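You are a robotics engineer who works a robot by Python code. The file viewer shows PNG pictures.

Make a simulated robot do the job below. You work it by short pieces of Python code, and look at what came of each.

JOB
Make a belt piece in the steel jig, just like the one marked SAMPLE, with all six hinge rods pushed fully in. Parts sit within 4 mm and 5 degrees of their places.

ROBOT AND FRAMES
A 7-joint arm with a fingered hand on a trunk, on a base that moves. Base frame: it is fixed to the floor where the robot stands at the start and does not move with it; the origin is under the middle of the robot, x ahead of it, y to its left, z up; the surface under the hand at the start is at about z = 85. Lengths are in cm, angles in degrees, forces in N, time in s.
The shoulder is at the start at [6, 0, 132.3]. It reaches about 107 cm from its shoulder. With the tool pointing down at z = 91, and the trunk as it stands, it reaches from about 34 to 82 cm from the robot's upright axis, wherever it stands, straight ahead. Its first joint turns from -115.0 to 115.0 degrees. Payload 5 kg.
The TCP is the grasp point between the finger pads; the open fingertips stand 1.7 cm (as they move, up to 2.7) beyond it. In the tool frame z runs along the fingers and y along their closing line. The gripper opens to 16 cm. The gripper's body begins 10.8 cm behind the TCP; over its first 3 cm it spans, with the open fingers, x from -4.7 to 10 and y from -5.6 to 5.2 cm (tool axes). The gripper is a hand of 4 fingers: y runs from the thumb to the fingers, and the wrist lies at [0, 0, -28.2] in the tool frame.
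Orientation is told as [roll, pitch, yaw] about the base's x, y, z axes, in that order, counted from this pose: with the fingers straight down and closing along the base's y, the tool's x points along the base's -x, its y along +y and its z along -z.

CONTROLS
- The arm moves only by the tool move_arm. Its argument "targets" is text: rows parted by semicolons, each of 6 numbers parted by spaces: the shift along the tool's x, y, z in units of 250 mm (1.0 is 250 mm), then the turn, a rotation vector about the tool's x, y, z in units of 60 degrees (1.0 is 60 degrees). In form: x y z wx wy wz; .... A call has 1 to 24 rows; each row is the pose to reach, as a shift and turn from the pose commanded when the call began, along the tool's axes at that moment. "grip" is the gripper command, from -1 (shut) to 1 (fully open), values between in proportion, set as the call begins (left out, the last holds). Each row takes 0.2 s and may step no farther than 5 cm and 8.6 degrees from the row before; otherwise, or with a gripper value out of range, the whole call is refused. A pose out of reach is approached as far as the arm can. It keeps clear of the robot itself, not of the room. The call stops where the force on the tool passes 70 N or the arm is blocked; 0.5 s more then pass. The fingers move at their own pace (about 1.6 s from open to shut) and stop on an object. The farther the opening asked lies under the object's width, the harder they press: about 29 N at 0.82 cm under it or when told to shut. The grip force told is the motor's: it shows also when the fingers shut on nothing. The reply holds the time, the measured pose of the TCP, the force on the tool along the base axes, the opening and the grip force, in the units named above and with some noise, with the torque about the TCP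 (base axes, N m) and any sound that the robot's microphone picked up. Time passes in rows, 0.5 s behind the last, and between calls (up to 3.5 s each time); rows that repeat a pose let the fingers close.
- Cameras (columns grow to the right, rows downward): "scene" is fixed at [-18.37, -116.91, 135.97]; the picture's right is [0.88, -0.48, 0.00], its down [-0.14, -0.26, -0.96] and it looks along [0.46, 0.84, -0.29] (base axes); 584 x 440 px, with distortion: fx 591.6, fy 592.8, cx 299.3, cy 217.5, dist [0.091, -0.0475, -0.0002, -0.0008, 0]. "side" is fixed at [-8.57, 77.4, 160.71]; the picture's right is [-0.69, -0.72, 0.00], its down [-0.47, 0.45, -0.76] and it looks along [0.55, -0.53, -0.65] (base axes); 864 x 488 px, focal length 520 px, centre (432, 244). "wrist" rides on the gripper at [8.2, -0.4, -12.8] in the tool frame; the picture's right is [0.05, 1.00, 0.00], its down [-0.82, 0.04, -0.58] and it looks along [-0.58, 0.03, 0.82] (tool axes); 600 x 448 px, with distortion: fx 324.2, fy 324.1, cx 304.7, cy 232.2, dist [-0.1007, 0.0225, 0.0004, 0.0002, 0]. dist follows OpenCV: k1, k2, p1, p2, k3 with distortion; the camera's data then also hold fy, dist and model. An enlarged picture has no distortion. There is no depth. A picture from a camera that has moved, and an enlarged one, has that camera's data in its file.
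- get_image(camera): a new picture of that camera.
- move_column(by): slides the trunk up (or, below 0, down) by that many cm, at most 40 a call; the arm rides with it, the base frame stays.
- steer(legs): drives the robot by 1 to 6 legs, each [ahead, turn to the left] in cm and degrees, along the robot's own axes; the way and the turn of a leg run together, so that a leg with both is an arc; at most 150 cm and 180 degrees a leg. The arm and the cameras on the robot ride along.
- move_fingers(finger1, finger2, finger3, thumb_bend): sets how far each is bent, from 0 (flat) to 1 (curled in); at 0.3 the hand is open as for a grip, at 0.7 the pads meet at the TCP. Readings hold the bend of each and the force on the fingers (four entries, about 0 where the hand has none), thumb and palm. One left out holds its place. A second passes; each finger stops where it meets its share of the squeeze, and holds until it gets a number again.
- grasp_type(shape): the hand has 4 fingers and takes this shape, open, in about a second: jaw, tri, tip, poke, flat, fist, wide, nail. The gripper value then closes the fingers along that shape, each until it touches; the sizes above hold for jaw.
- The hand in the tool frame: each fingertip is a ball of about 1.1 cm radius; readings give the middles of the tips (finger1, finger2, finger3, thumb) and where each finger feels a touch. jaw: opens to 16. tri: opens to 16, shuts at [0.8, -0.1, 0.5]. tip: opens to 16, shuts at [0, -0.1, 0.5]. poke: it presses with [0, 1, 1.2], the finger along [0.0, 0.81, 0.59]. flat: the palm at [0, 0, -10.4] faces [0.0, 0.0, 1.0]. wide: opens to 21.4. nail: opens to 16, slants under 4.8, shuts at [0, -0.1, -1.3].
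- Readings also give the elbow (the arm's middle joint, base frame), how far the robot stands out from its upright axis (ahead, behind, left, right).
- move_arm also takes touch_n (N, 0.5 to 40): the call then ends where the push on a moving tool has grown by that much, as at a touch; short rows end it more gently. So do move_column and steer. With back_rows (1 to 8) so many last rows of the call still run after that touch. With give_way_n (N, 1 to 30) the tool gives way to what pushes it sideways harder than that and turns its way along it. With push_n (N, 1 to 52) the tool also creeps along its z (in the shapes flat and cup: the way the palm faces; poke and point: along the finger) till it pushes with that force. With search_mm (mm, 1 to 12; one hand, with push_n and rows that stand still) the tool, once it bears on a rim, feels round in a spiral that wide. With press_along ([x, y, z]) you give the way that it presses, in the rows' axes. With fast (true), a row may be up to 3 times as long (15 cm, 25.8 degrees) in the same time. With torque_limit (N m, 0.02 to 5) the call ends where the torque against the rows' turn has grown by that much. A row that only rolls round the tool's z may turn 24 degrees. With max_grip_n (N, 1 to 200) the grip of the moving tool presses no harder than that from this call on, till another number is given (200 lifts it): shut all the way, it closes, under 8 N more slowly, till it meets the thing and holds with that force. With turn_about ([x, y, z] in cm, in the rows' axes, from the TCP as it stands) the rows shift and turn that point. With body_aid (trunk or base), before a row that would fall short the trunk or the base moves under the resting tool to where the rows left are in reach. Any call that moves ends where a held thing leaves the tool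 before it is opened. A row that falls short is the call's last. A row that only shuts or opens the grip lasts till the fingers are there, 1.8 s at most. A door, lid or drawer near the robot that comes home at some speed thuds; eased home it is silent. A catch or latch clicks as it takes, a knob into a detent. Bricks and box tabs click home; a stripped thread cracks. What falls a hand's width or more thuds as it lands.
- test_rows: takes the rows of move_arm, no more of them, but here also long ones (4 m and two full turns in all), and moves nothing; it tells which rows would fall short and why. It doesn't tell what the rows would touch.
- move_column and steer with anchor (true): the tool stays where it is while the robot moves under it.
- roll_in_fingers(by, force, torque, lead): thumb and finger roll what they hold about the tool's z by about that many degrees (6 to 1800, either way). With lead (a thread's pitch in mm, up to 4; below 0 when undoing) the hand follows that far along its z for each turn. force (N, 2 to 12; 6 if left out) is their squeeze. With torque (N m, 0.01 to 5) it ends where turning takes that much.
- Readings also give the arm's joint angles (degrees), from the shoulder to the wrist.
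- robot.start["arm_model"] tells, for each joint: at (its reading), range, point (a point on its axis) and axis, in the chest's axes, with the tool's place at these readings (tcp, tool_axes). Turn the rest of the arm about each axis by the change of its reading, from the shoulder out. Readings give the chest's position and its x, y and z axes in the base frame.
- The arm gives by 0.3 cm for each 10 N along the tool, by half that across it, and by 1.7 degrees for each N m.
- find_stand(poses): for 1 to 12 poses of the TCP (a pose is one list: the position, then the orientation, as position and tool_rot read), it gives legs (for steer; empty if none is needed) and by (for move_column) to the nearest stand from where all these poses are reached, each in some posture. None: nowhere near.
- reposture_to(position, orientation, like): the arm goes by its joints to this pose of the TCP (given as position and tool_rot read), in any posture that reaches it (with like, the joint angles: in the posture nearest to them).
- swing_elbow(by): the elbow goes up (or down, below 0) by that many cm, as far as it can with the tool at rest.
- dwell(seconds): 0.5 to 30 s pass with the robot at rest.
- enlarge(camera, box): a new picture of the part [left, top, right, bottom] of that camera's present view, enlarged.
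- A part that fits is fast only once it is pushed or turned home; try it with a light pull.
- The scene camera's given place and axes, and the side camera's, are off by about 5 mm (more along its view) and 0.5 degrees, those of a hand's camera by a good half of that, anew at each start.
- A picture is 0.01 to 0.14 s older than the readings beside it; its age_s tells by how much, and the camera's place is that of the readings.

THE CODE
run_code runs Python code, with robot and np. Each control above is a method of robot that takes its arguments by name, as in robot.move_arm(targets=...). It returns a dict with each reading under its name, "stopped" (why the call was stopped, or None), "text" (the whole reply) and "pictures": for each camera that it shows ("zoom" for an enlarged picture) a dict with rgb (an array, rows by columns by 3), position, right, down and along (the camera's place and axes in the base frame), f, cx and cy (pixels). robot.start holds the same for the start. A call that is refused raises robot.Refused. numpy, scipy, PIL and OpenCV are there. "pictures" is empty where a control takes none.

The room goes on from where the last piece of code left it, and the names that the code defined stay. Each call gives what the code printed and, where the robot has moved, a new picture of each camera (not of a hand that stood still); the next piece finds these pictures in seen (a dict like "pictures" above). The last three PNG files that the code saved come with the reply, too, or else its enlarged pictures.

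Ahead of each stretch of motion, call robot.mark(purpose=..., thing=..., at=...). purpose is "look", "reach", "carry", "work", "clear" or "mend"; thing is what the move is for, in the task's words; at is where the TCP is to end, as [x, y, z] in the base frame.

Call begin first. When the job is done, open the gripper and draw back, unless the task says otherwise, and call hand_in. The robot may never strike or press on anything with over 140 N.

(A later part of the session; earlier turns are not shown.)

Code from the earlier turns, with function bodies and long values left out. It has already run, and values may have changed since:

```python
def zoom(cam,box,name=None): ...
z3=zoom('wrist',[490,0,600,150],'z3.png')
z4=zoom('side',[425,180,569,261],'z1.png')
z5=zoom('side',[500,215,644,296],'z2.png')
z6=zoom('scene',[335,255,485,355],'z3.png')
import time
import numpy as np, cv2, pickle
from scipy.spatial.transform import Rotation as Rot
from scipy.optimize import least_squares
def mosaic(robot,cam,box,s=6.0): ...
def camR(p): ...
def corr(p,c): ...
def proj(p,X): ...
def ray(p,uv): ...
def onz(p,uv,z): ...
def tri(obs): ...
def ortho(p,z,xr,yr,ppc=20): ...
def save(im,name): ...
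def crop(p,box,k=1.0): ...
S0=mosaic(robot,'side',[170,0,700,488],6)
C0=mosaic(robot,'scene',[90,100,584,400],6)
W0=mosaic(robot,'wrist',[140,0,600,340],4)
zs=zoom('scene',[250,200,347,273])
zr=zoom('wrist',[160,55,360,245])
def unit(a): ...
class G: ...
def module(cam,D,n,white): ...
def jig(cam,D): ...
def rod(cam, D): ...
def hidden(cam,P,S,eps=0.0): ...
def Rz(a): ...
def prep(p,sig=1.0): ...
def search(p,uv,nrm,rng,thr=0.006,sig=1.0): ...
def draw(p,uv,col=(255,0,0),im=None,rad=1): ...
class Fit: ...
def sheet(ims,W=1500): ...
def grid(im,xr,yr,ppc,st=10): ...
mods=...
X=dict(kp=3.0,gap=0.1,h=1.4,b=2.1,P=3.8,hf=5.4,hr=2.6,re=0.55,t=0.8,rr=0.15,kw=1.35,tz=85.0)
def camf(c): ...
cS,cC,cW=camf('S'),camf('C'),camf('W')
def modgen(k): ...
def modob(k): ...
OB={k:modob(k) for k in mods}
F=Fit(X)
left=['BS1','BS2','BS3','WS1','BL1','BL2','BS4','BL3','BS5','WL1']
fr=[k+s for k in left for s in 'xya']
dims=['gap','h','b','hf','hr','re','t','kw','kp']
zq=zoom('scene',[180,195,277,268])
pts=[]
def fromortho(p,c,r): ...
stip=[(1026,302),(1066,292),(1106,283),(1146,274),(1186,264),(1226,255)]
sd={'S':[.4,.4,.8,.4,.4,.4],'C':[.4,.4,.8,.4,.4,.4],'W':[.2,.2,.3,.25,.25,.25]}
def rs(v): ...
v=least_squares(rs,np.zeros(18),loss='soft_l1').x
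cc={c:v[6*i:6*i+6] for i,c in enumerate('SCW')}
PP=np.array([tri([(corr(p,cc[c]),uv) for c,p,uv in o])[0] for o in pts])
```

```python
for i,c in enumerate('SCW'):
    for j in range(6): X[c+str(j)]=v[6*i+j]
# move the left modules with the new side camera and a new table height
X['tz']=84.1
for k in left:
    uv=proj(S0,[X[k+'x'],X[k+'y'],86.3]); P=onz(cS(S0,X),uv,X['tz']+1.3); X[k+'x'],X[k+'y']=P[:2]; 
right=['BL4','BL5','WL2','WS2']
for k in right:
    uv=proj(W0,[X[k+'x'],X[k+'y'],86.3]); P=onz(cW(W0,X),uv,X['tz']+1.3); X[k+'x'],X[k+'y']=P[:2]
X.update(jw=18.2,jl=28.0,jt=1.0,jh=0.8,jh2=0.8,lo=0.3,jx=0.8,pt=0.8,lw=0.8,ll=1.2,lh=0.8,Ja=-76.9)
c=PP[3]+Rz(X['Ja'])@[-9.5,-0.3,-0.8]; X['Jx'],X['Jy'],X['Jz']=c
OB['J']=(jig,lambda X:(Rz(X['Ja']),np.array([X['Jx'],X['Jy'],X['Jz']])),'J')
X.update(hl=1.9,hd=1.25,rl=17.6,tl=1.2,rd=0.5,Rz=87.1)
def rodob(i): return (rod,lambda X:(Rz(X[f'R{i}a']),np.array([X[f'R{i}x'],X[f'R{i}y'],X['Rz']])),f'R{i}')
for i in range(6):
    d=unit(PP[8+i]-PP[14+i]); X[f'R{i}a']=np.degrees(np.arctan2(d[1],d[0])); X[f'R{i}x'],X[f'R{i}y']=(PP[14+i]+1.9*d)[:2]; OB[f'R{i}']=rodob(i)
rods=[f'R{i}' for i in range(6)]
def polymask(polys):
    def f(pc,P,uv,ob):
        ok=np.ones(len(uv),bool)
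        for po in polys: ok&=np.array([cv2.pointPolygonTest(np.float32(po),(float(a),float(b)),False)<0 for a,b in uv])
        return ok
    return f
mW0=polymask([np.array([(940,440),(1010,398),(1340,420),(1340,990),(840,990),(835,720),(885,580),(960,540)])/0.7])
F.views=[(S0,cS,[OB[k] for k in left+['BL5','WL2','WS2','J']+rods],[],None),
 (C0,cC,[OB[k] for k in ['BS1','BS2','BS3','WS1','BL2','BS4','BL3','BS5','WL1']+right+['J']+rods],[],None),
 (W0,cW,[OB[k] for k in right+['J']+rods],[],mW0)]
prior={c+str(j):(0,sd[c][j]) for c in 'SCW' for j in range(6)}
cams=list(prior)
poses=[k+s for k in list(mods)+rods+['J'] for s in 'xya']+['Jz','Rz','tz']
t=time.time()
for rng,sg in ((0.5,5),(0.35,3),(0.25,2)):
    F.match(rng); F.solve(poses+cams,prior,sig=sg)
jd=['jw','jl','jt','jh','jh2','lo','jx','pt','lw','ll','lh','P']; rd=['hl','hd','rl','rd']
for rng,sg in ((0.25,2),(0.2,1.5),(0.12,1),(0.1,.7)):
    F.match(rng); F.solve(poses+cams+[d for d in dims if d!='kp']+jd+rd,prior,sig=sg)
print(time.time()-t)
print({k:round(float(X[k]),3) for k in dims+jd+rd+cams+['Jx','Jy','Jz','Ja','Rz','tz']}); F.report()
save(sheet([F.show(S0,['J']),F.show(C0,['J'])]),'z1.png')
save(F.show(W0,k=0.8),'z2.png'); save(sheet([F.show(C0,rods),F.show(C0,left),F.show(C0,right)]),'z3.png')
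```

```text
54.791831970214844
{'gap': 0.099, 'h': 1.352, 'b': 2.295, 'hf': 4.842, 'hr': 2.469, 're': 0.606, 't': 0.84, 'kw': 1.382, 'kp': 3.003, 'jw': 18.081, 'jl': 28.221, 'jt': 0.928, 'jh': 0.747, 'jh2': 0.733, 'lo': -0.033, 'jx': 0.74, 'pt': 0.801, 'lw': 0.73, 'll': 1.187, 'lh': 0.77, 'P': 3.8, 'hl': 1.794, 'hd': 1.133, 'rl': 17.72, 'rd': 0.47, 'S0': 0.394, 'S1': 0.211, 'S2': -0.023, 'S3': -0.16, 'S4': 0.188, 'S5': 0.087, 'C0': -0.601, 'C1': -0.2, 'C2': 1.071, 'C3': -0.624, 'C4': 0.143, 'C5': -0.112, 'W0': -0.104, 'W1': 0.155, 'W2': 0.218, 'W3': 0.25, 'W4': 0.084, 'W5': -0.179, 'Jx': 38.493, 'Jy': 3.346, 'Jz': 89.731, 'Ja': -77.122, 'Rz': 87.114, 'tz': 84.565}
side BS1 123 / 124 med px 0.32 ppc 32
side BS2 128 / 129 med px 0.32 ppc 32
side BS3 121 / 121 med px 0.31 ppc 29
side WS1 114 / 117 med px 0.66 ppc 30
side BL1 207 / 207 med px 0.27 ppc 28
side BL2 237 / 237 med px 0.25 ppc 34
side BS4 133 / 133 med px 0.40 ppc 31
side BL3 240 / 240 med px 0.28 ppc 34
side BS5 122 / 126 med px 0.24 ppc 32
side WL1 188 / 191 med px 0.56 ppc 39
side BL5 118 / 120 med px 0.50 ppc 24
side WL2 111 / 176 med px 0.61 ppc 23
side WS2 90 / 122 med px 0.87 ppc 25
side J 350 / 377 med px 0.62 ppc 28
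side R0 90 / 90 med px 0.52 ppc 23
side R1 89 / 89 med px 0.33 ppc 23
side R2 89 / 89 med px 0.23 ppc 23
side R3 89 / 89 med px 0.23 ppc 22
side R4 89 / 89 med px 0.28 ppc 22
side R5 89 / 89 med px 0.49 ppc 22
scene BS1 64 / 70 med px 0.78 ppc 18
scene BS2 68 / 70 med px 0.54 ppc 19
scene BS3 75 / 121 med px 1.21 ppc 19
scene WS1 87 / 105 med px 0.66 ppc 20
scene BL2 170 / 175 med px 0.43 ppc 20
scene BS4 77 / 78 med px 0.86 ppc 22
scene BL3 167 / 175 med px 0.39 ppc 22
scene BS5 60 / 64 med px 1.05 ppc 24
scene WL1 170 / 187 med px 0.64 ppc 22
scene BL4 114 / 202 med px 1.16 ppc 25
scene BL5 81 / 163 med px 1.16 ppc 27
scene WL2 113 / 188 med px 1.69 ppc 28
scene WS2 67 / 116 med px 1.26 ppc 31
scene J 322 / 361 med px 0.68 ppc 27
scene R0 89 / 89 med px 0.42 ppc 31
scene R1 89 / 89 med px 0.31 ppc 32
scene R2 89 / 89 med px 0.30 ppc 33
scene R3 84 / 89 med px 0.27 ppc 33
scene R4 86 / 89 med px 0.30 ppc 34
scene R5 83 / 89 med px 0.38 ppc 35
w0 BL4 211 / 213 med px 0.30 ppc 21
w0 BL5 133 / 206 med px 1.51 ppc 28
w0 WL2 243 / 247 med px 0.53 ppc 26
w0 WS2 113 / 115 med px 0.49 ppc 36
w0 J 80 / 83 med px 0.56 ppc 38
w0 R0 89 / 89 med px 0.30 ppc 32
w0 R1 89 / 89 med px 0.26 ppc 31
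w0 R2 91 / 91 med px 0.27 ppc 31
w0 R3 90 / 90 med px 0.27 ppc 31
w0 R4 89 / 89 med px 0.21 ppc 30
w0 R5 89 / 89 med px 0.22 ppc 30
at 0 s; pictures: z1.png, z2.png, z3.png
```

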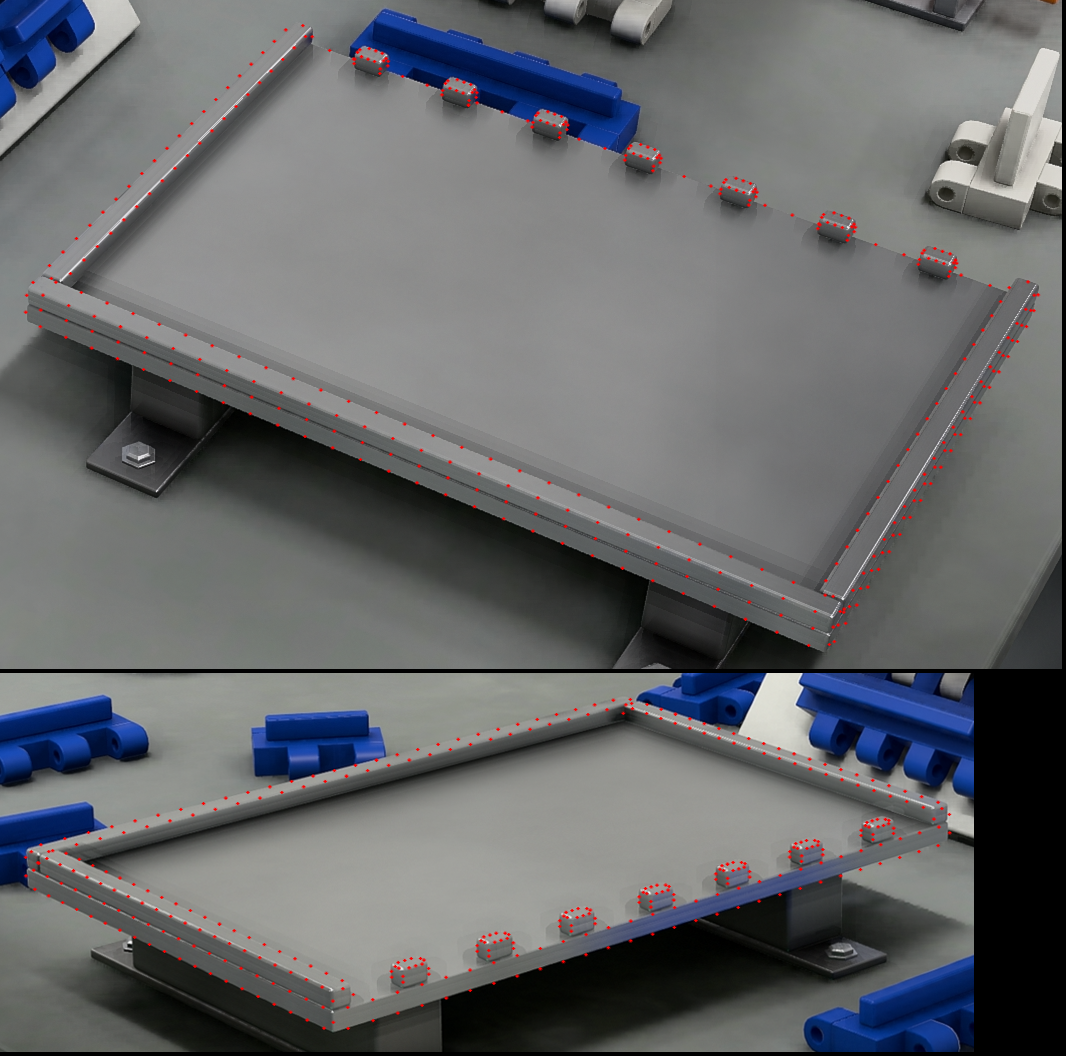

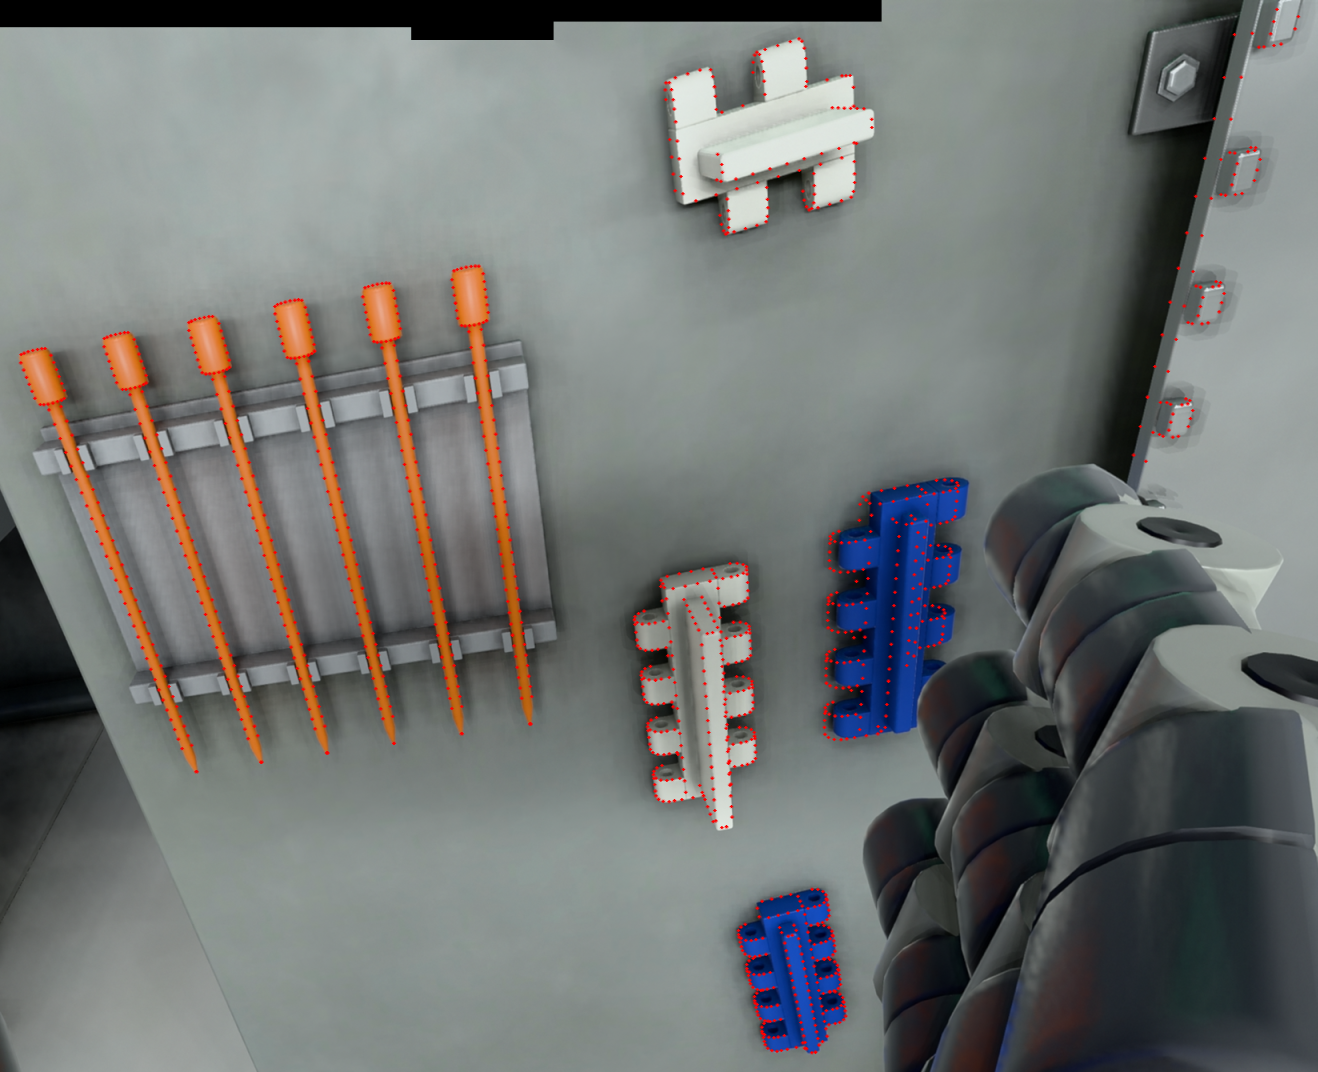

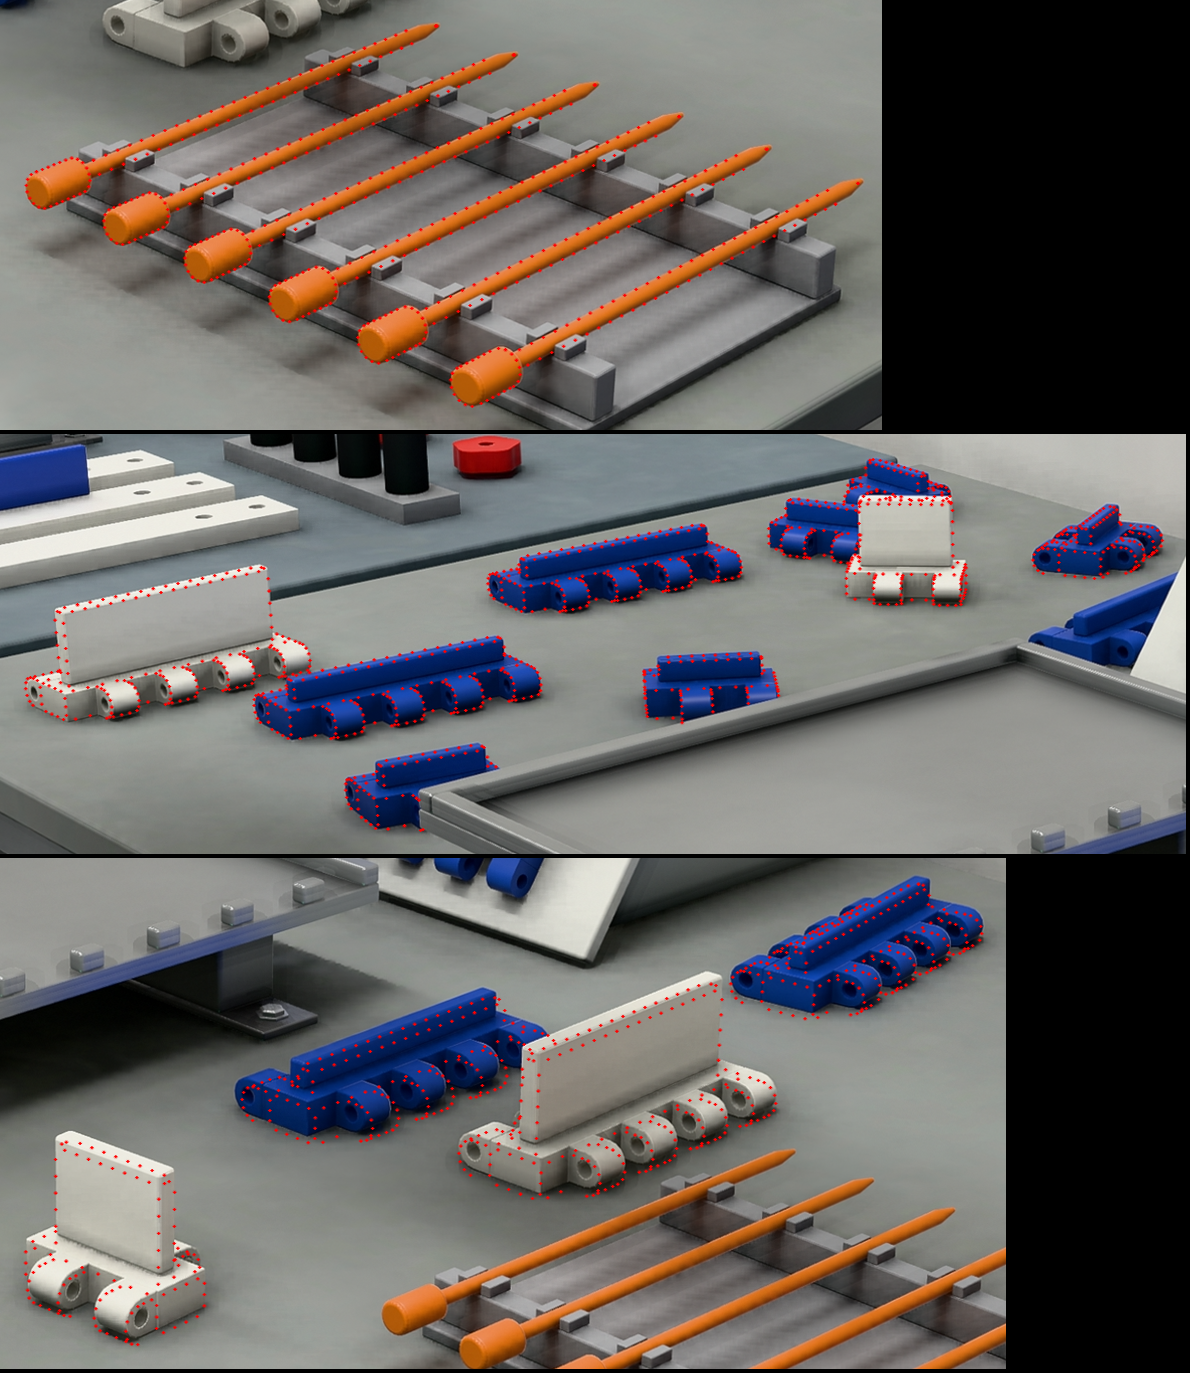

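```python
def indep(p,cf,ob,X,free,occ=[],mask=None,starts=[{}],sched=((0.4,4),(0.25,2),(0.15,1),(0.1,.7)),prior={}):
    best=None
    for st in starts:
        X2=dict(X)
        for k,d in st.items(): X2[k]+=d
        f=Fit(X2); f.views=[(p,cf,[ob],occ,mask)]
        try:
            for rng,sg in sched:
                f.match(rng); f.solve(free,prior,sig=sg)
            m=f.m[0]
        except IndexError: continue
        r=f.res1(m,X2); sc=(m['w']/(1+(r/0.7)**2)).sum()
        if best is None or sc>best[0]: best=(sc,m,X2,f)
    return best
allm=[]
for p,cf,obs,occ,mask in F.views:
    for ob in obs:
        k=ob[2]; oc=[o for o in obs if o is not ob]
        if k in right:
            b=indep(p,cf,ob,X,[k+'x',k+'y',k+'a','tz'],oc,mask,[{},{'tz':0.4},{'tz':0.4,k+'y':0.4},{'tz':0.4,k+'y':-0.4},{k+'y':0.4}],prior={'tz':(84.8,0.1)})
            print(p['name'],k,round(b[0]),len(b[1]['all']),[round(float(b[2][q]),2) for q in (k+'x',k+'y',k+'a','tz')])
        else:
            b=indep(p,cf,ob,X,[k+'x',k+'y',k+'a']+(['Jz'] if k=='J' else []),oc,mask,sched=((0.25,2),(0.15,1),(0.1,.7)))
        allm.append(b[1])
F.m=allm
allfree=poses+cams+[d for d in dims if d!='kp']+jd+rd
for sg in (8,4,2,1): F.solve(allfree,prior,sig=sg)
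for rng,sg in ((0.2,1.5),(0.12,1),(0.1,.7)):
    F.match(rng); F.solve(allfree,prior,sig=sg)
print({k:round(float(X[k]),3) for k in dims+jd+rd+cams+['Jx','Jy','Jz','Ja','Rz','tz']}); F.report()
save(sheet([F.show(S0,['J']),F.show(C0,['J'])]),'z1.png')
save(sheet([F.show(C0,left),F.show(C0,right)]),'z3.png')
```

```text
side BL5 65 117 [50.99, -10.68, 14.74, 84.79]
side WL2 71 176 [55.38, -19.04, 15.65, 84.8]
side WS2 69 122 [33.25, -21.4, -71.8, 84.81]
scene BL4 95 202 [74.8, -8.91, 22.32, 84.81]
scene BL5 73 166 [51.05, -10.68, 15.02, 84.82]
scene WL2 62 188 [55.47, -18.78, 15.9, 84.84]
scene WS2 43 116 [33.27, -21.3, -71.87, 84.81]
w0 BL4 112 213 [74.49, -9.09, 22.58, 84.74]
w0 BL5 96 200 [50.99, -10.69, 14.9, 84.73]
w0 WL2 130 247 [55.31, -18.93, 15.92, 84.78]
w0 WS2 61 115 [33.25, -21.35, -72.06, 84.78]
{'gap': 0.096, 'h': 1.344, 'b': 2.295, 'hf': 4.964, 'hr': 2.45, 're': 0.607, 't': 0.838, 'kw': 1.385, 'kp': 3.003, 'jw': 18.191, 'jl': 28.255, 'jt': 0.887, 'jh': 0.8, 'jh2': 0.829, 'lo': -0.005, 'jx': 0.754, 'pt': 0.765, 'lw': 0.755, 'll': 1.178, 'lh': 0.777, 'P': 3.805, 'hl': 1.805, 'hd': 1.138, 'rl': 17.816, 'rd': 0.473, 'S0': 0.212, 'S1': 0.267, 'S2': -0.332, 'S3': -0.181, 'S4': 0.203, 'S5': 0.193, 'C0': -0.32, 'C1': 0.013, 'C2': 0.863, 'C3': -0.526, 'C4': -0.015, 'C5': 0.202, 'W0': -0.092, 'W1': 0.131, 'W2': 0.054, 'W3': 0.245, 'W4': 0.118, 'W5': -0.052, 'Jx': 38.432, 'Jy': 3.591, 'Jz': 89.698, 'Ja': -77.31, 'Rz': 86.975, 'tz': 84.754}
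side BS1 123 / 124 med px 0.31 ppc 32
side BS2 128 / 129 med px 0.33 ppc 32
side BS3 121 / 121 med px 0.29 ppc 29
side WS1 117 / 117 med px 0.59 ppc 30
side BL1 207 / 207 med px 0.30 ppc 28
side BL2 237 / 237 med px 0.30 ppc 34
side BS4 133 / 133 med px 0.36 ppc 31
side BL3 240 / 240 med px 0.31 ppc 34
side BS5 130 / 133 med px 0.31 ppc 32
side WL1 182 / 183 med px 0.33 ppc 39
side BL5 115 / 117 med px 0.54 ppc 24
side WL2 158 / 176 med px 0.32 ppc 23
side WS2 122 / 122 med px 0.53 ppc 25
side J 358 / 378 med px 0.40 ppc 28
side R0 90 / 90 med px 0.18 ppc 23
side R1 89 / 89 med px 0.22 ppc 23
side R2 87 / 89 med px 0.18 ppc 23
side R3 89 / 89 med px 0.17 ppc 22
side R4 88 / 89 med px 0.18 ppc 22
side R5 88 / 89 med px 0.23 ppc 22
scene BS1 63 / 64 med px 0.39 ppc 18
scene BS2 67 / 69 med px 0.41 ppc 19
scene BS3 121 / 121 med px 0.39 ppc 19
scene WS1 100 / 105 med px 0.44 ppc 20
scene BL2 172 / 175 med px 0.36 ppc 20
scene BS4 81 / 82 med px 0.30 ppc 22
scene BL3 168 / 175 med px 0.30 ppc 22
scene BS5 65 / 67 med px 0.28 ppc 24
scene WL1 172 / 187 med px 0.50 ppc 22
scene BL4 199 / 202 med px 0.51 ppc 25
scene BL5 164 / 164 med px 0.48 ppc 27
scene WL2 177 / 188 med px 0.60 ppc 28
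scene WS2 106 / 116 med px 0.52 ppc 31
scene J 328 / 361 med px 0.59 ppc 27
scene R0 89 / 89 med px 0.20 ppc 31
scene R1 89 / 89 med px 0.24 ppc 32
scene R2 89 / 89 med px 0.23 ppc 32
scene R3 87 / 89 med px 0.22 ppc 33
scene R4 85 / 89 med px 0.23 ppc 34
scene R5 85 / 89 med px 0.30 ppc 35
w0 BL4 211 / 213 med px 0.27 ppc 21
w0 BL5 200 / 200 med px 0.33 ppc 28
w0 WL2 243 / 247 med px 0.44 ppc 27
w0 WS2 115 / 117 med px 0.51 ppc 36
w0 J 82 / 84 med px 0.42 ppc 38
w0 R0 89 / 89 med px 0.30 ppc 31
w0 R1 89 / 89 med px 0.27 ppc 31
w0 R2 91 / 91 med px 0.23 ppc 31
w0 R3 90 / 90 med px 0.24 ppc 31
w0 R4 89 / 89 med px 0.18 ppc 30
w0 R5 89 / 89 med px 0.16 ppc 30
at 0 s; pictures: z1.png, z3.png
```

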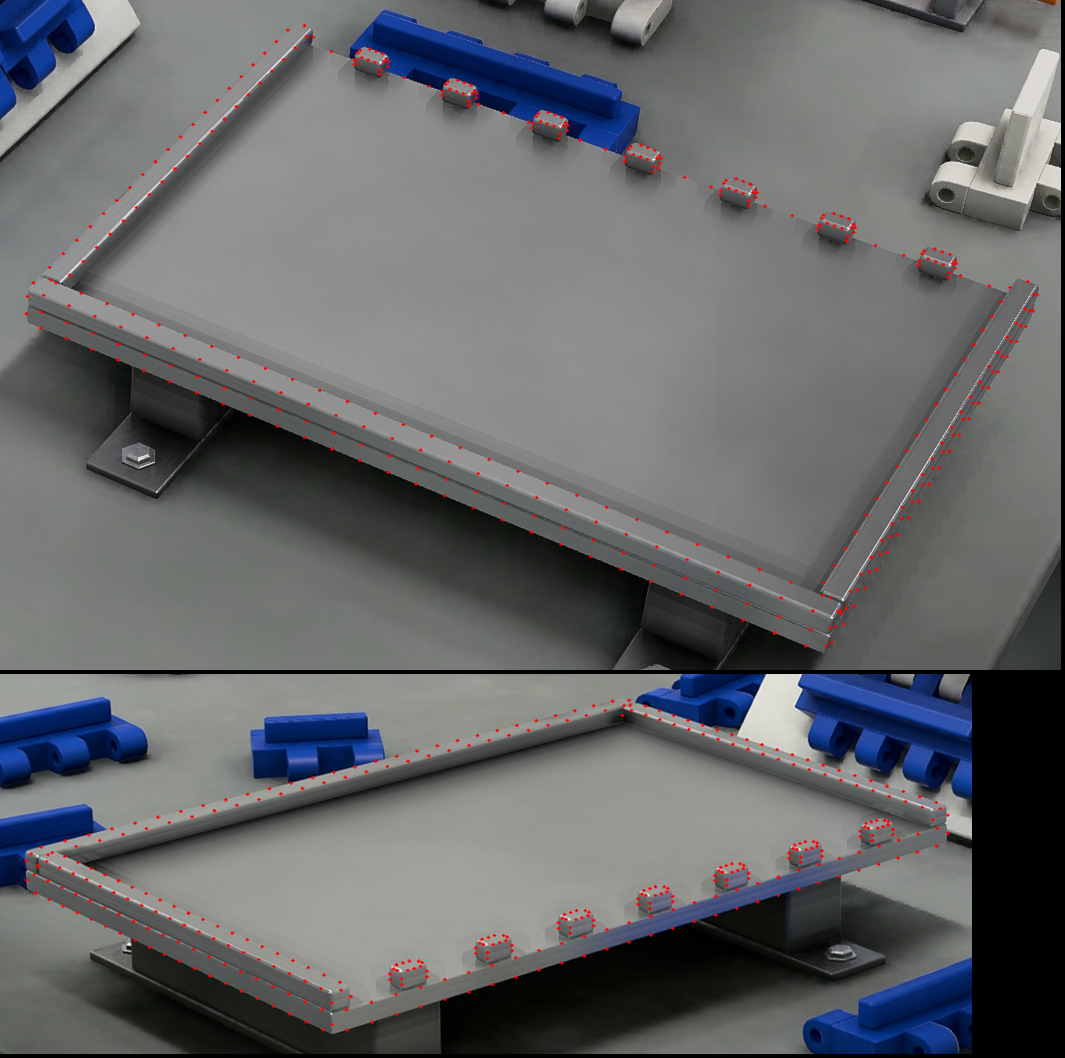

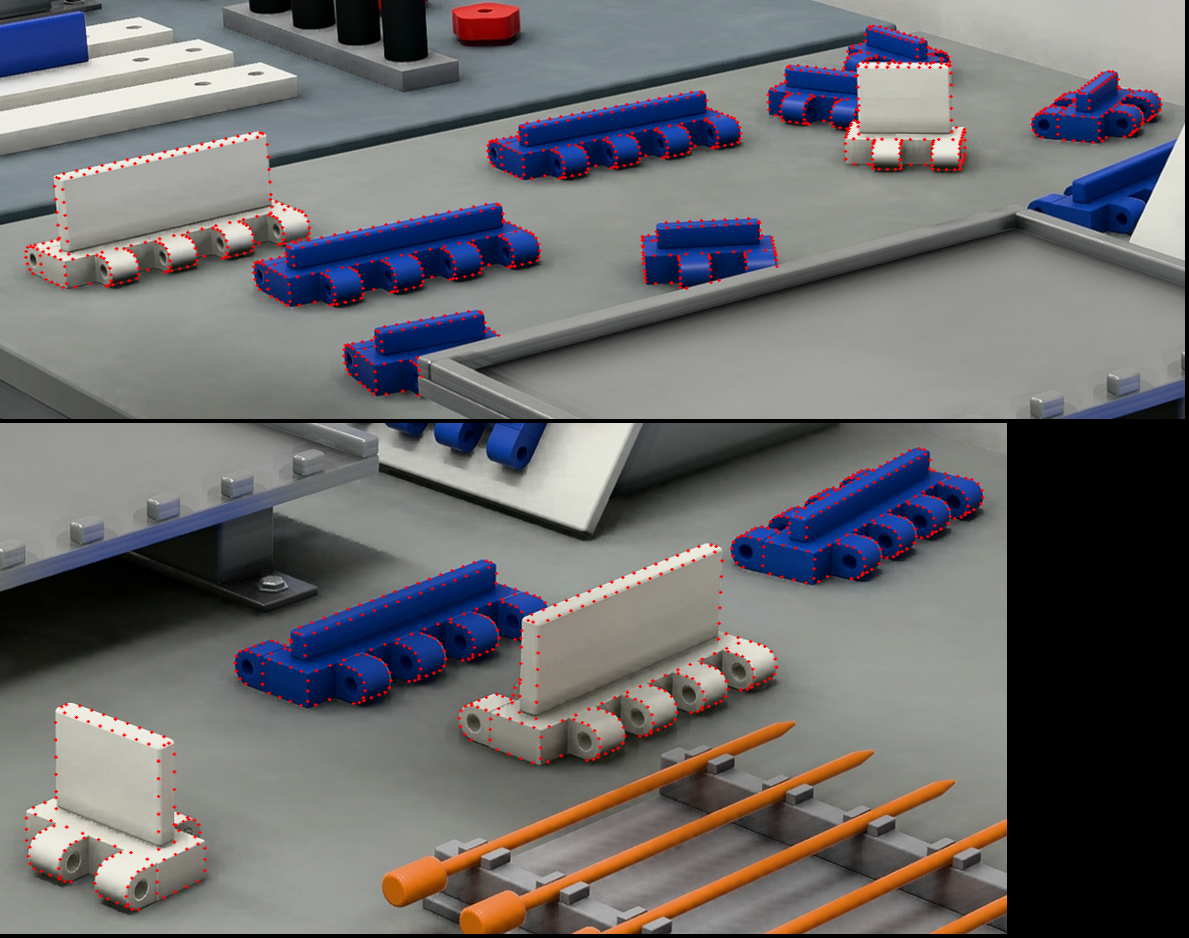

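```python
pickle.dump(X,open('X0.pk','wb'))
for k in list(mods)+rods: print(k,[round(float(X[k+s]),2) for s in 'xya'])
a=zoom('scene',[310,120,407,193]); b=zoom('side',[560,25,704,106]); c=mosaic(robot,'wrist',[30,160,200,330],4)
save(sheet([cv2.resize(a['rgb'],None,fx=1.6,fy=1.6,interpolation=cv2.INTER_CUBIC),b['rgb'],c['rgb']],1800),'z1.png')
a=mosaic(robot,'scene',[290,0,420,195],4); save(a['rgb'],'z2.png')
```

```text
BS1 [65.3, 58.33, -77.58]
BS2 [58.58, 52.94, -52.74]
BS3 [69.94, 43.81, 41.93]
WS1 [58.52, 43.36, -31.2]
BL1 [64.99, 30.38, 26.11]
BL2 [45.86, 51.33, 8.77]
BS4 [42.26, 30.63, -19.96]
BL3 [29.65, 37.36, 8.81]
BS5 [26.48, 23.36, 2.79]
WL1 [21.27, 45.5, 14.73]
BL4 [74.57, -8.98, 22.4]
BL5 [50.96, -10.56, 14.84]
WL2 [55.31, -18.83, 15.78]
WS2 [33.16, -21.22, -72.07]
R0 [39.25, -30.89, 12.77]
R1 [39.98, -34.11, 12.73]
R2 [40.71, -37.34, 12.73]
R3 [41.44, -40.56, 12.72]
R4 [42.16, -43.78, 12.71]
R5 [42.89, -47.01, 12.71]
at 0 s; pictures: z1.png, z2.png
```

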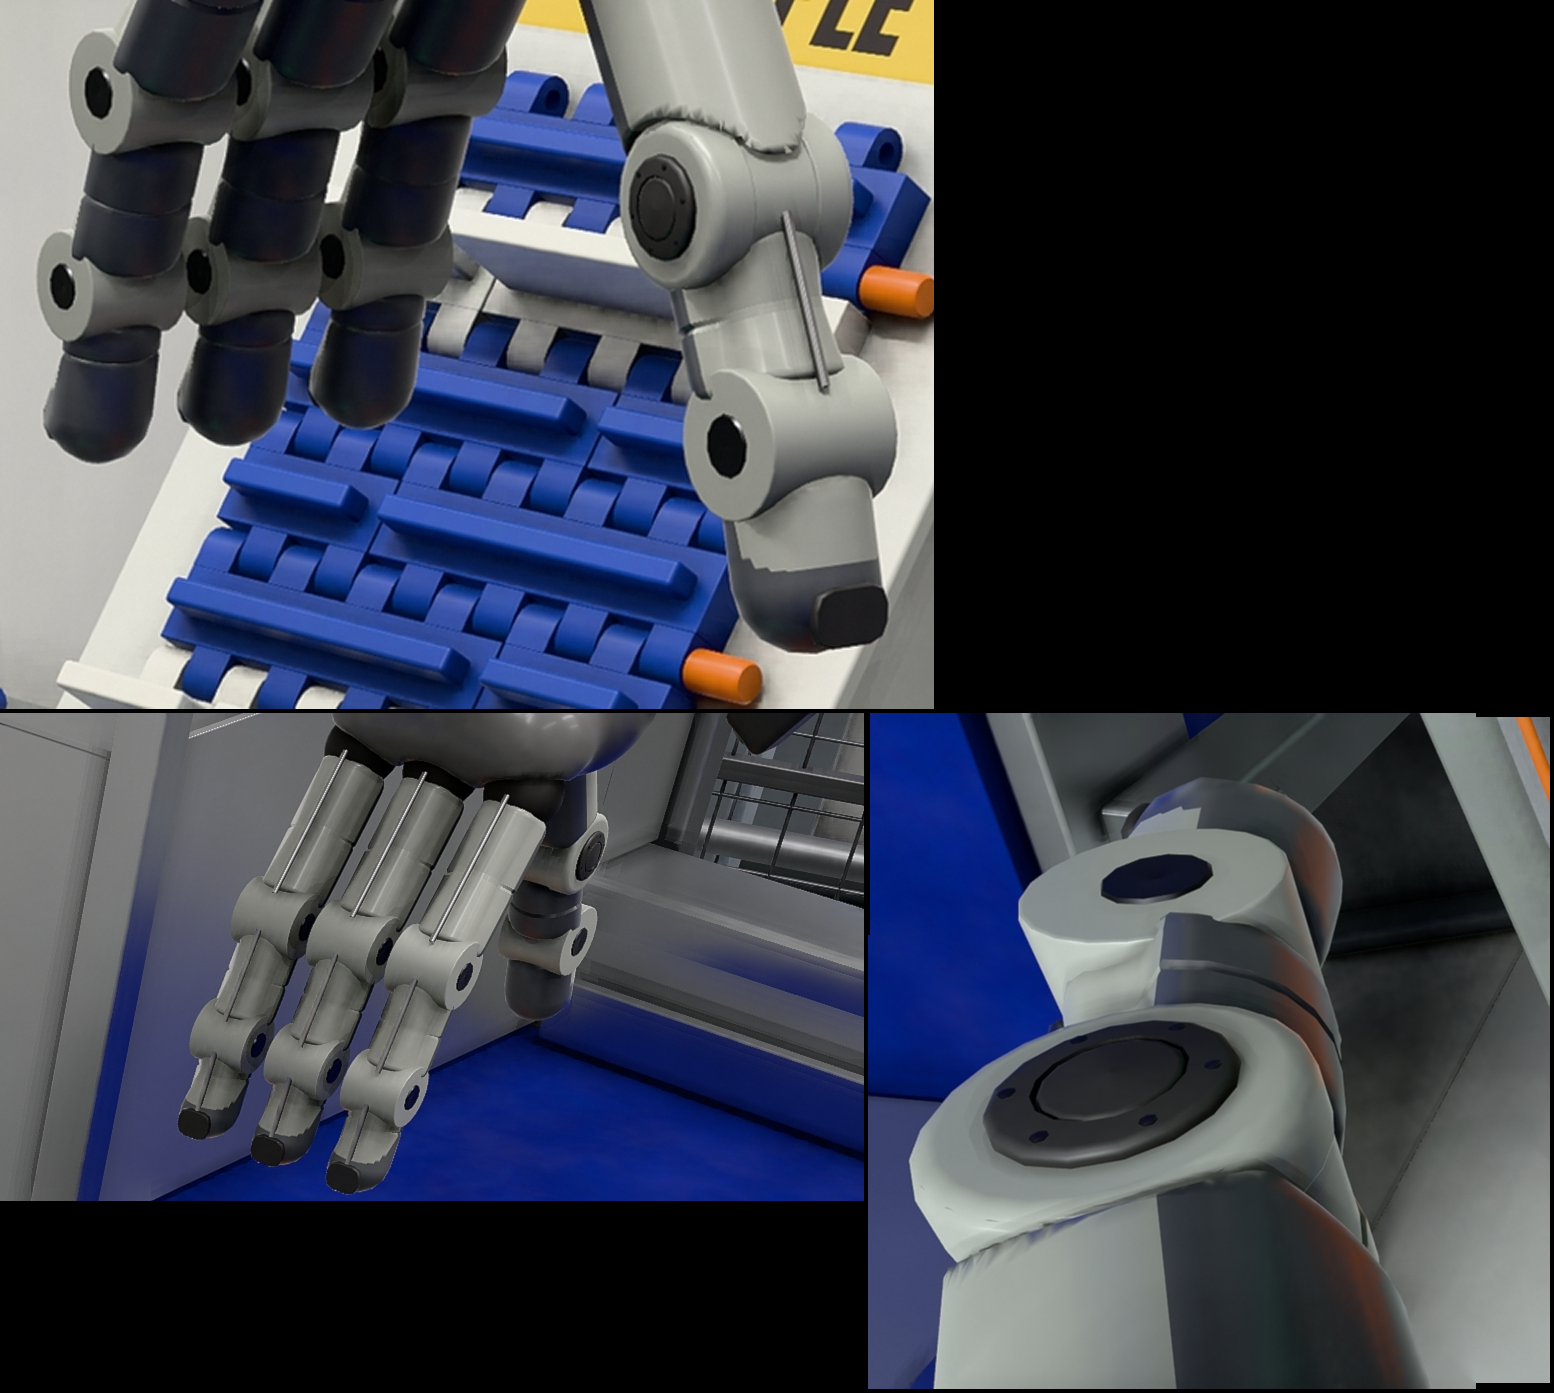

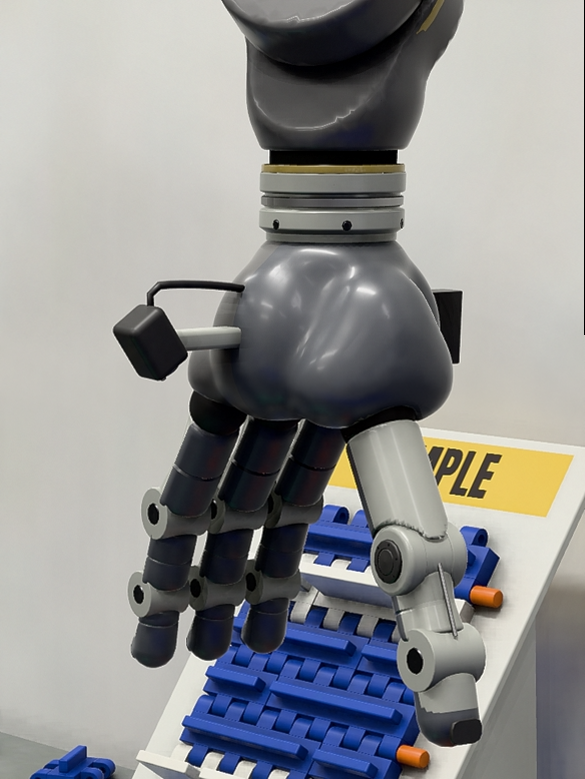

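```python
RJ=Rz(X['Ja']); J0=np.array([X['Jx'],X['Jy'],X['Jz']])
def toJ(P): return (np.asarray(P)-J0)@RJ
Sc,Cc=cS(S0,X),cC(C0,X)
def s0(u,v): return proj(S0,onz(robot.start['pictures']['side'],(u,v),85))
za=zoom('side',[320,70,470,240]); zb=zoom('scene',[295,105,435,245]); zc=zoom('side',[345,150,489,231])
print('board foot right',toJ(tri([(cS(zc,X),(690,230)),(cC(zb,X),(322,434))])[0]))
print('board foot left',toJ(onz(cS(S0,X),fromortho(S0,405,299),X['tz']+0.5)))
zd=zoom('side',[300,45,444,126]); 
save(zd['rgb'],'z1.png')
for k in mods: print(k,toJ([X[k+'x'],X[k+'y'],X['tz']]),round(X[k+'a']-X['Ja'],1),round(np.hypot(X[k+'x'],X[k+'y']),1))
for k in ['BS1','BS3','BS2','BS5','BL4']:
    r=robot.find_stand(poses=[[X[k+'x'],X[k+'y'],88,0,0,X[k+'a']]]); print(k,r['text'])
for r_ in range(4):
    P=J0+RJ@[-3,(r_-3)*3.8,3]
    print(r_,P,robot.find_stand(poses=[[*map(float,P),0,0,-77.3]])['text'])
```

```text
board foot right [13.03 23.84 -4.5 ]
board foot left [-13.14  23.76  -4.44]
BS1 [-47.5   38.24  -4.94] -0.3 87.6
BS2 [-43.72  30.5   -4.94] 24.6 79.0
BS3 [-32.31  39.57  -4.94] 119.2 82.5
WS1 [-34.39  28.34  -4.94] 46.1 72.8
BL1 [-20.3   31.79  -4.94] 103.4 71.7
BL2 [-44.94  17.73  -4.94] 86.1 68.8
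BS4 [-25.54   9.67  -4.94] 57.4 52.2
BL3 [-34.88  -1.15  -4.94] 86.1 47.7
BS5 [-21.91  -7.32  -4.94] 80.1 35.3
WL1 [-44.66  -7.53  -4.94] 92.0 50.2
BL4 [20.21 32.49 -4.94] 99.7 75.1
BL5 [16.56  9.12 -4.94] 92.2 52.0
WL2 [25.58 11.54 -4.94] 93.1 58.4
WS2 [ 23.04 -10.6   -4.94] 5.2 39.4
BS1 legs: [[0.0, 26.6], [16.77, 0.0], [0.0, -26.6]]
by: -10.0
BS3 legs: [[0.0, 26.6], [16.77, 0.0], [0.0, -26.6]]
by: 0.0
BS2 legs: [[0.0, 26.6], [16.77, 0.0], [0.0, -26.6]]
by: 0.0
BS5 legs: []
by: 0.0
BL4 legs: [[7.5, 0.0]]
by: -10.0
0 [26.65  4.01 92.7 ] legs: [[-7.5, 0.0]]
by: 0.0
1 [30.36  4.85 92.7 ] legs: [[-7.5, 0.0]]
by: 0.0
2 [34.07  5.68 92.7 ] legs: []
by: 0.0
3 [37.77  6.52 92.7 ] legs: []
by: 0.0
at 0 s; pictures: scene, wrist, side, z1.png
```

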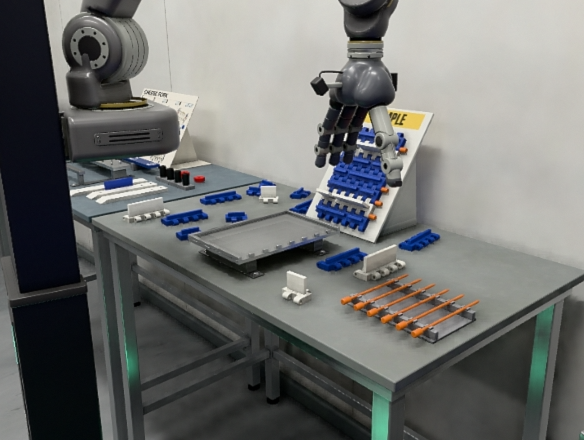

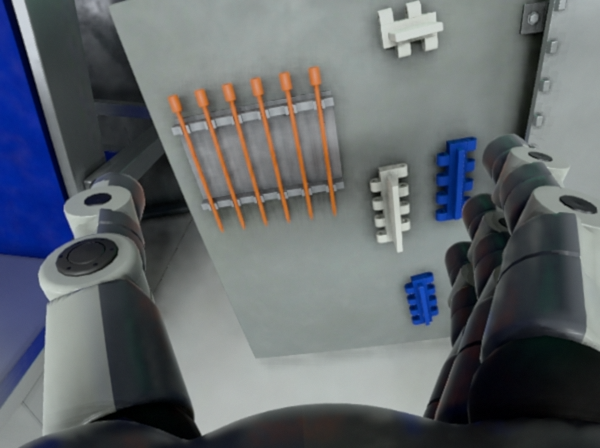

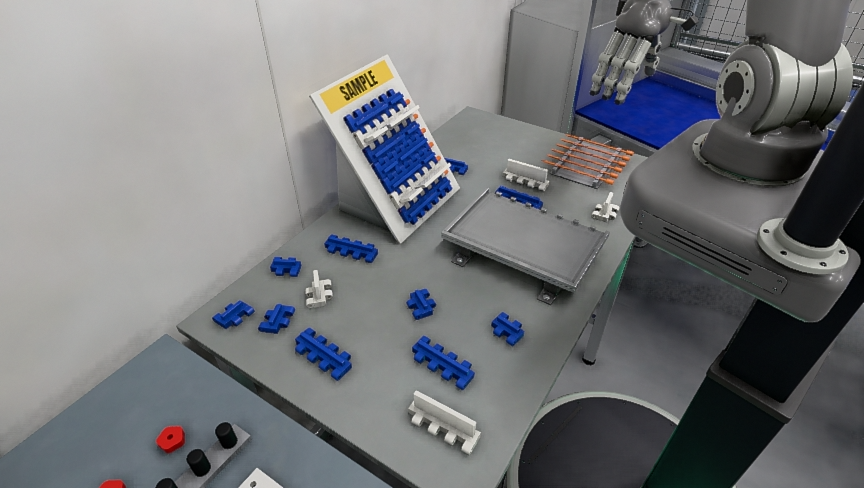

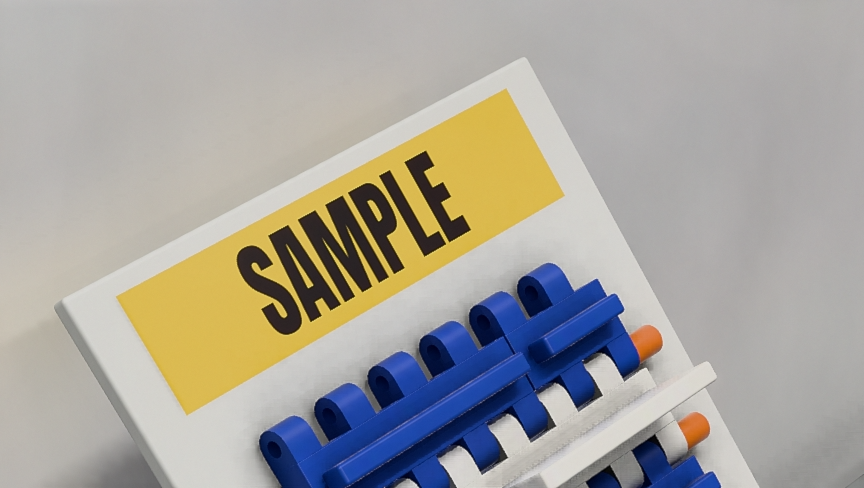

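```python
print('board top right',toJ(tri([(cS(zd,X),(526,58)),(cC(zb,X),(510,27))])[0]))
lib3=r'''
AM=robot.start['arm_model']
R0T=np.diag([-1.,1,-1])
def toolR(rot): return Rot.from_euler('xyz',rot,degrees=True).as_matrix()@R0T
def rotof(R): return Rot.from_matrix(R@R0T).as_euler('xyz',degrees=True)
def down(yaw): return toolR([0,0,yaw])
def fk(q,allp=False):
    R=np.eye(3); t=np.zeros(3); pts=[]
    for a,p,q0,qq in zip(AM['axis'],AM['point'],AM['at'],q):
        p=np.array(p); pts.append(R@p+t); r=Rot.from_rotvec(unit(np.array(a))*np.radians(qq-q0)).as_matrix()
        t=t+R@(p-r@p); R=R@r
    o=(R@AM['tcp']+t,R@np.array(AM['tool_axes']).T)
    return o+(np.array(pts),) if allp else o
def rowtxt(P0,R0,poses):
    return '; '.join(' '.join('%.5f'%v for v in np.r_[R0.T@(P-P0)/25,np.degrees(Rot.from_matrix(R0.T@R).as_rotvec())/60]) for P,R in poses)
'''
open('lib3.py','w').write(lib3); exec(lib3)
print(fk(robot.start['joint angles'],True))
P0=np.array([40.6,-32.06,112.97]); R0=down(0)
def tst(poses): 
    r=robot.test_rows(targets=rowtxt(P0,R0,poses)); return r
r=tst([(np.array([50.96,-10.56,100]),down(14.8)),(np.array([50.96,-10.56,88]),down(14.8))]); print(r)
for k in ['BL4','BS2','BS3','BS1','BL1']:
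    print(k,tst([(np.array([45,0,105]),down(-40)),(np.array([X[k+'x'],X[k+'y'],95]),down(X[k+'a'])),(np.array([X[k+'x'],X[k+'y'],88]),down(X[k+'a']))])['text'])
for x in (36,34,32,30,28,26):
    print(x,tst([(np.array([45,0,105]),down(-77)),(np.array([x,3,100]),down(-77)),(np.array([x,3,92.7]),down(-77))])['text'])
```

```text
board top right [13.17 44.77 25.24]
(array([ 40.66, -32.08, -19.34]), array([[-1., -0.,  0.],
       [-0.,  1., -0.],
       [-0., -0., -1.]]), array([[  6.  ,   0.  ,  -9.99],
       [  6.  ,   0.01,   0.01],
       [  9.23,  -2.55,  10.86],
       [ 19.44, -11.07,  34.77],
       [ 27.68, -19.09,  28.31],
       [ 40.59, -32.06,   8.83],
       [ 40.61, -32.06,   1.83]]))
{'stopped': None, 'text': 'every row is in reach\nfingertips at the last pose, as now bent (base frame): [[45.7, -2.6, 87.3], [48.6, -1.9, 87.3], [51.5, -1.1, 87.3], [53.3, -19.5, 87.6]]', 'every row is in reach': '', 'fingertips at the last pose, as now bent (base frame)': [[45.7, -2.6, 87.3], [48.6, -1.9, 87.3], [51.5, -1.1, 87.3], [53.3, -19.5, 87.6]], 'pictures': {}}
BL4 every row is in reach
fingertips at the last pose, as now bent (base frame): [[68.4, -1.8, 87.3], [71.1, -0.7, 87.3], [73.9, 0.5, 87.3], [78.1, -17.5, 87.6]]
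BS2 every row is in reach
fingertips at the last pose, as now bent (base frame): [[63.9, 60.8, 87.3], [65.7, 58.4, 87.3], [67.5, 56.0, 87.3], [51.2, 47.4, 87.6]]
BS3 would fall short: row 3 (row 3: the arm is stretched; short by 2.5 cm and 0.0 degrees; the last pose is in reach with the trunk moved by -5.0 cm; with body_aid the robot looks for a place from which the rows are in reach)
fingertips at the last pose, as now bent (base frame): [[61.7, 48.5, 87.3], [63.9, 50.5, 87.3], [66.1, 52.5, 87.3], [76.1, 37.0, 87.6]]
BS1 would fall short: row 2, 3 (row 2: the arm is stretched; short by 5.8 cm and 4.0 degrees; no clear posture reaches the last pose from here; it does with the base 20.0 cm ahead and 0.0 to the left; it does with the tool turned by [25.0, -16.0, 0.0] degrees about the base axes; with body_aid the robot looks for a place from which the rows are in reach)
fingertips at the last pose, as now bent (base frame): [[73.4, 63.2, 87.3], [74.1, 60.3, 87.3], [74.7, 57.3, 87.3], [56.3, 56.3, 87.6]]
BL1 every row is in reach
fingertips at the last pose, as now bent (base frame): [[58.3, 37.1, 87.3], [61.0, 38.5, 87.3], [63.7, 39.8, 87.3], [69.0, 22.1, 87.6]]
36 every row is in reach
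fingertips at the last pose, as now bent (base frame): [[44.1, 7.9, 92.0], [44.8, 5.0, 92.0], [45.4, 2.1, 92.0], [27.0, 0.9, 92.3]]
34 would fall short: row 2, 3 (row 2: joint 4 at its end (1 is at the shoulder); short by 1.7 cm and 0.0 degrees; another posture of the arm reaches the last pose; with body_aid the robot looks for a place from which the rows are in reach)
fingertips at the last pose, as now bent (base frame): [[42.1, 7.9, 92.0], [42.8, 5.0, 92.0], [43.4, 2.1, 92.0], [25.0, 0.9, 92.3]]
32 would fall short: row 2, 3 (row 2: joint 4 at its end (1 is at the shoulder); short by 3.8 cm and 0.0 degrees; the last pose is in reach with the trunk moved by 5.0 cm; with body_aid the robot looks for a place from which the rows are in reach)
fingertips at the last pose, as now bent (base frame): [[40.1, 7.9, 92.0], [40.8, 5.0, 92.0], [41.4, 2.1, 92.0], [23.0, 0.9, 92.3]]
30 would fall short: row 2, 3 (row 2: joint 4 at its end (1 is at the shoulder); short by 6.1 cm and 0.0 degrees; the last pose is in reach with the trunk moved by -30.0 cm; with body_aid the robot looks for a place from which the rows are in reach)
fingertips at the last pose, as now bent (base frame): [[38.1, 7.9, 92.0], [38.8, 5.0, 92.0], [39.4, 2.1, 92.0], [21.0, 0.9, 92.3]]
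28 would fall short: row 2, 3 (row 2: joint 4 at its end (1 is at the shoulder); short by 8.1 cm and 0.0 degrees; the last pose is in reach with the trunk moved by -35.0 cm; with body_aid the robot looks for a place from which the rows are in reach)
fingertips at the last pose, as now bent (base frame): [[36.1, 7.9, 92.0], [36.8, 5.0, 92.0], [37.4, 2.1, 92.0], [19.0, 0.9, 92.3]]
26 would fall short: row 2, 3 (row 2: joint 4 at its end (1 is at the shoulder); short by 10.1 cm and 0.0 degrees; the last pose is in reach with the trunk moved by -35.0 cm; with body_aid the robot looks for a place from which the rows are in reach)
fingertips at the last pose, as now bent (base frame): [[34.1, 7.9, 92.0], [34.8, 5.0, 92.0], [35.4, 2.1, 92.0], [17.0, 0.9, 92.3]]
at 0 s; pictures: scene, wrist, side
```

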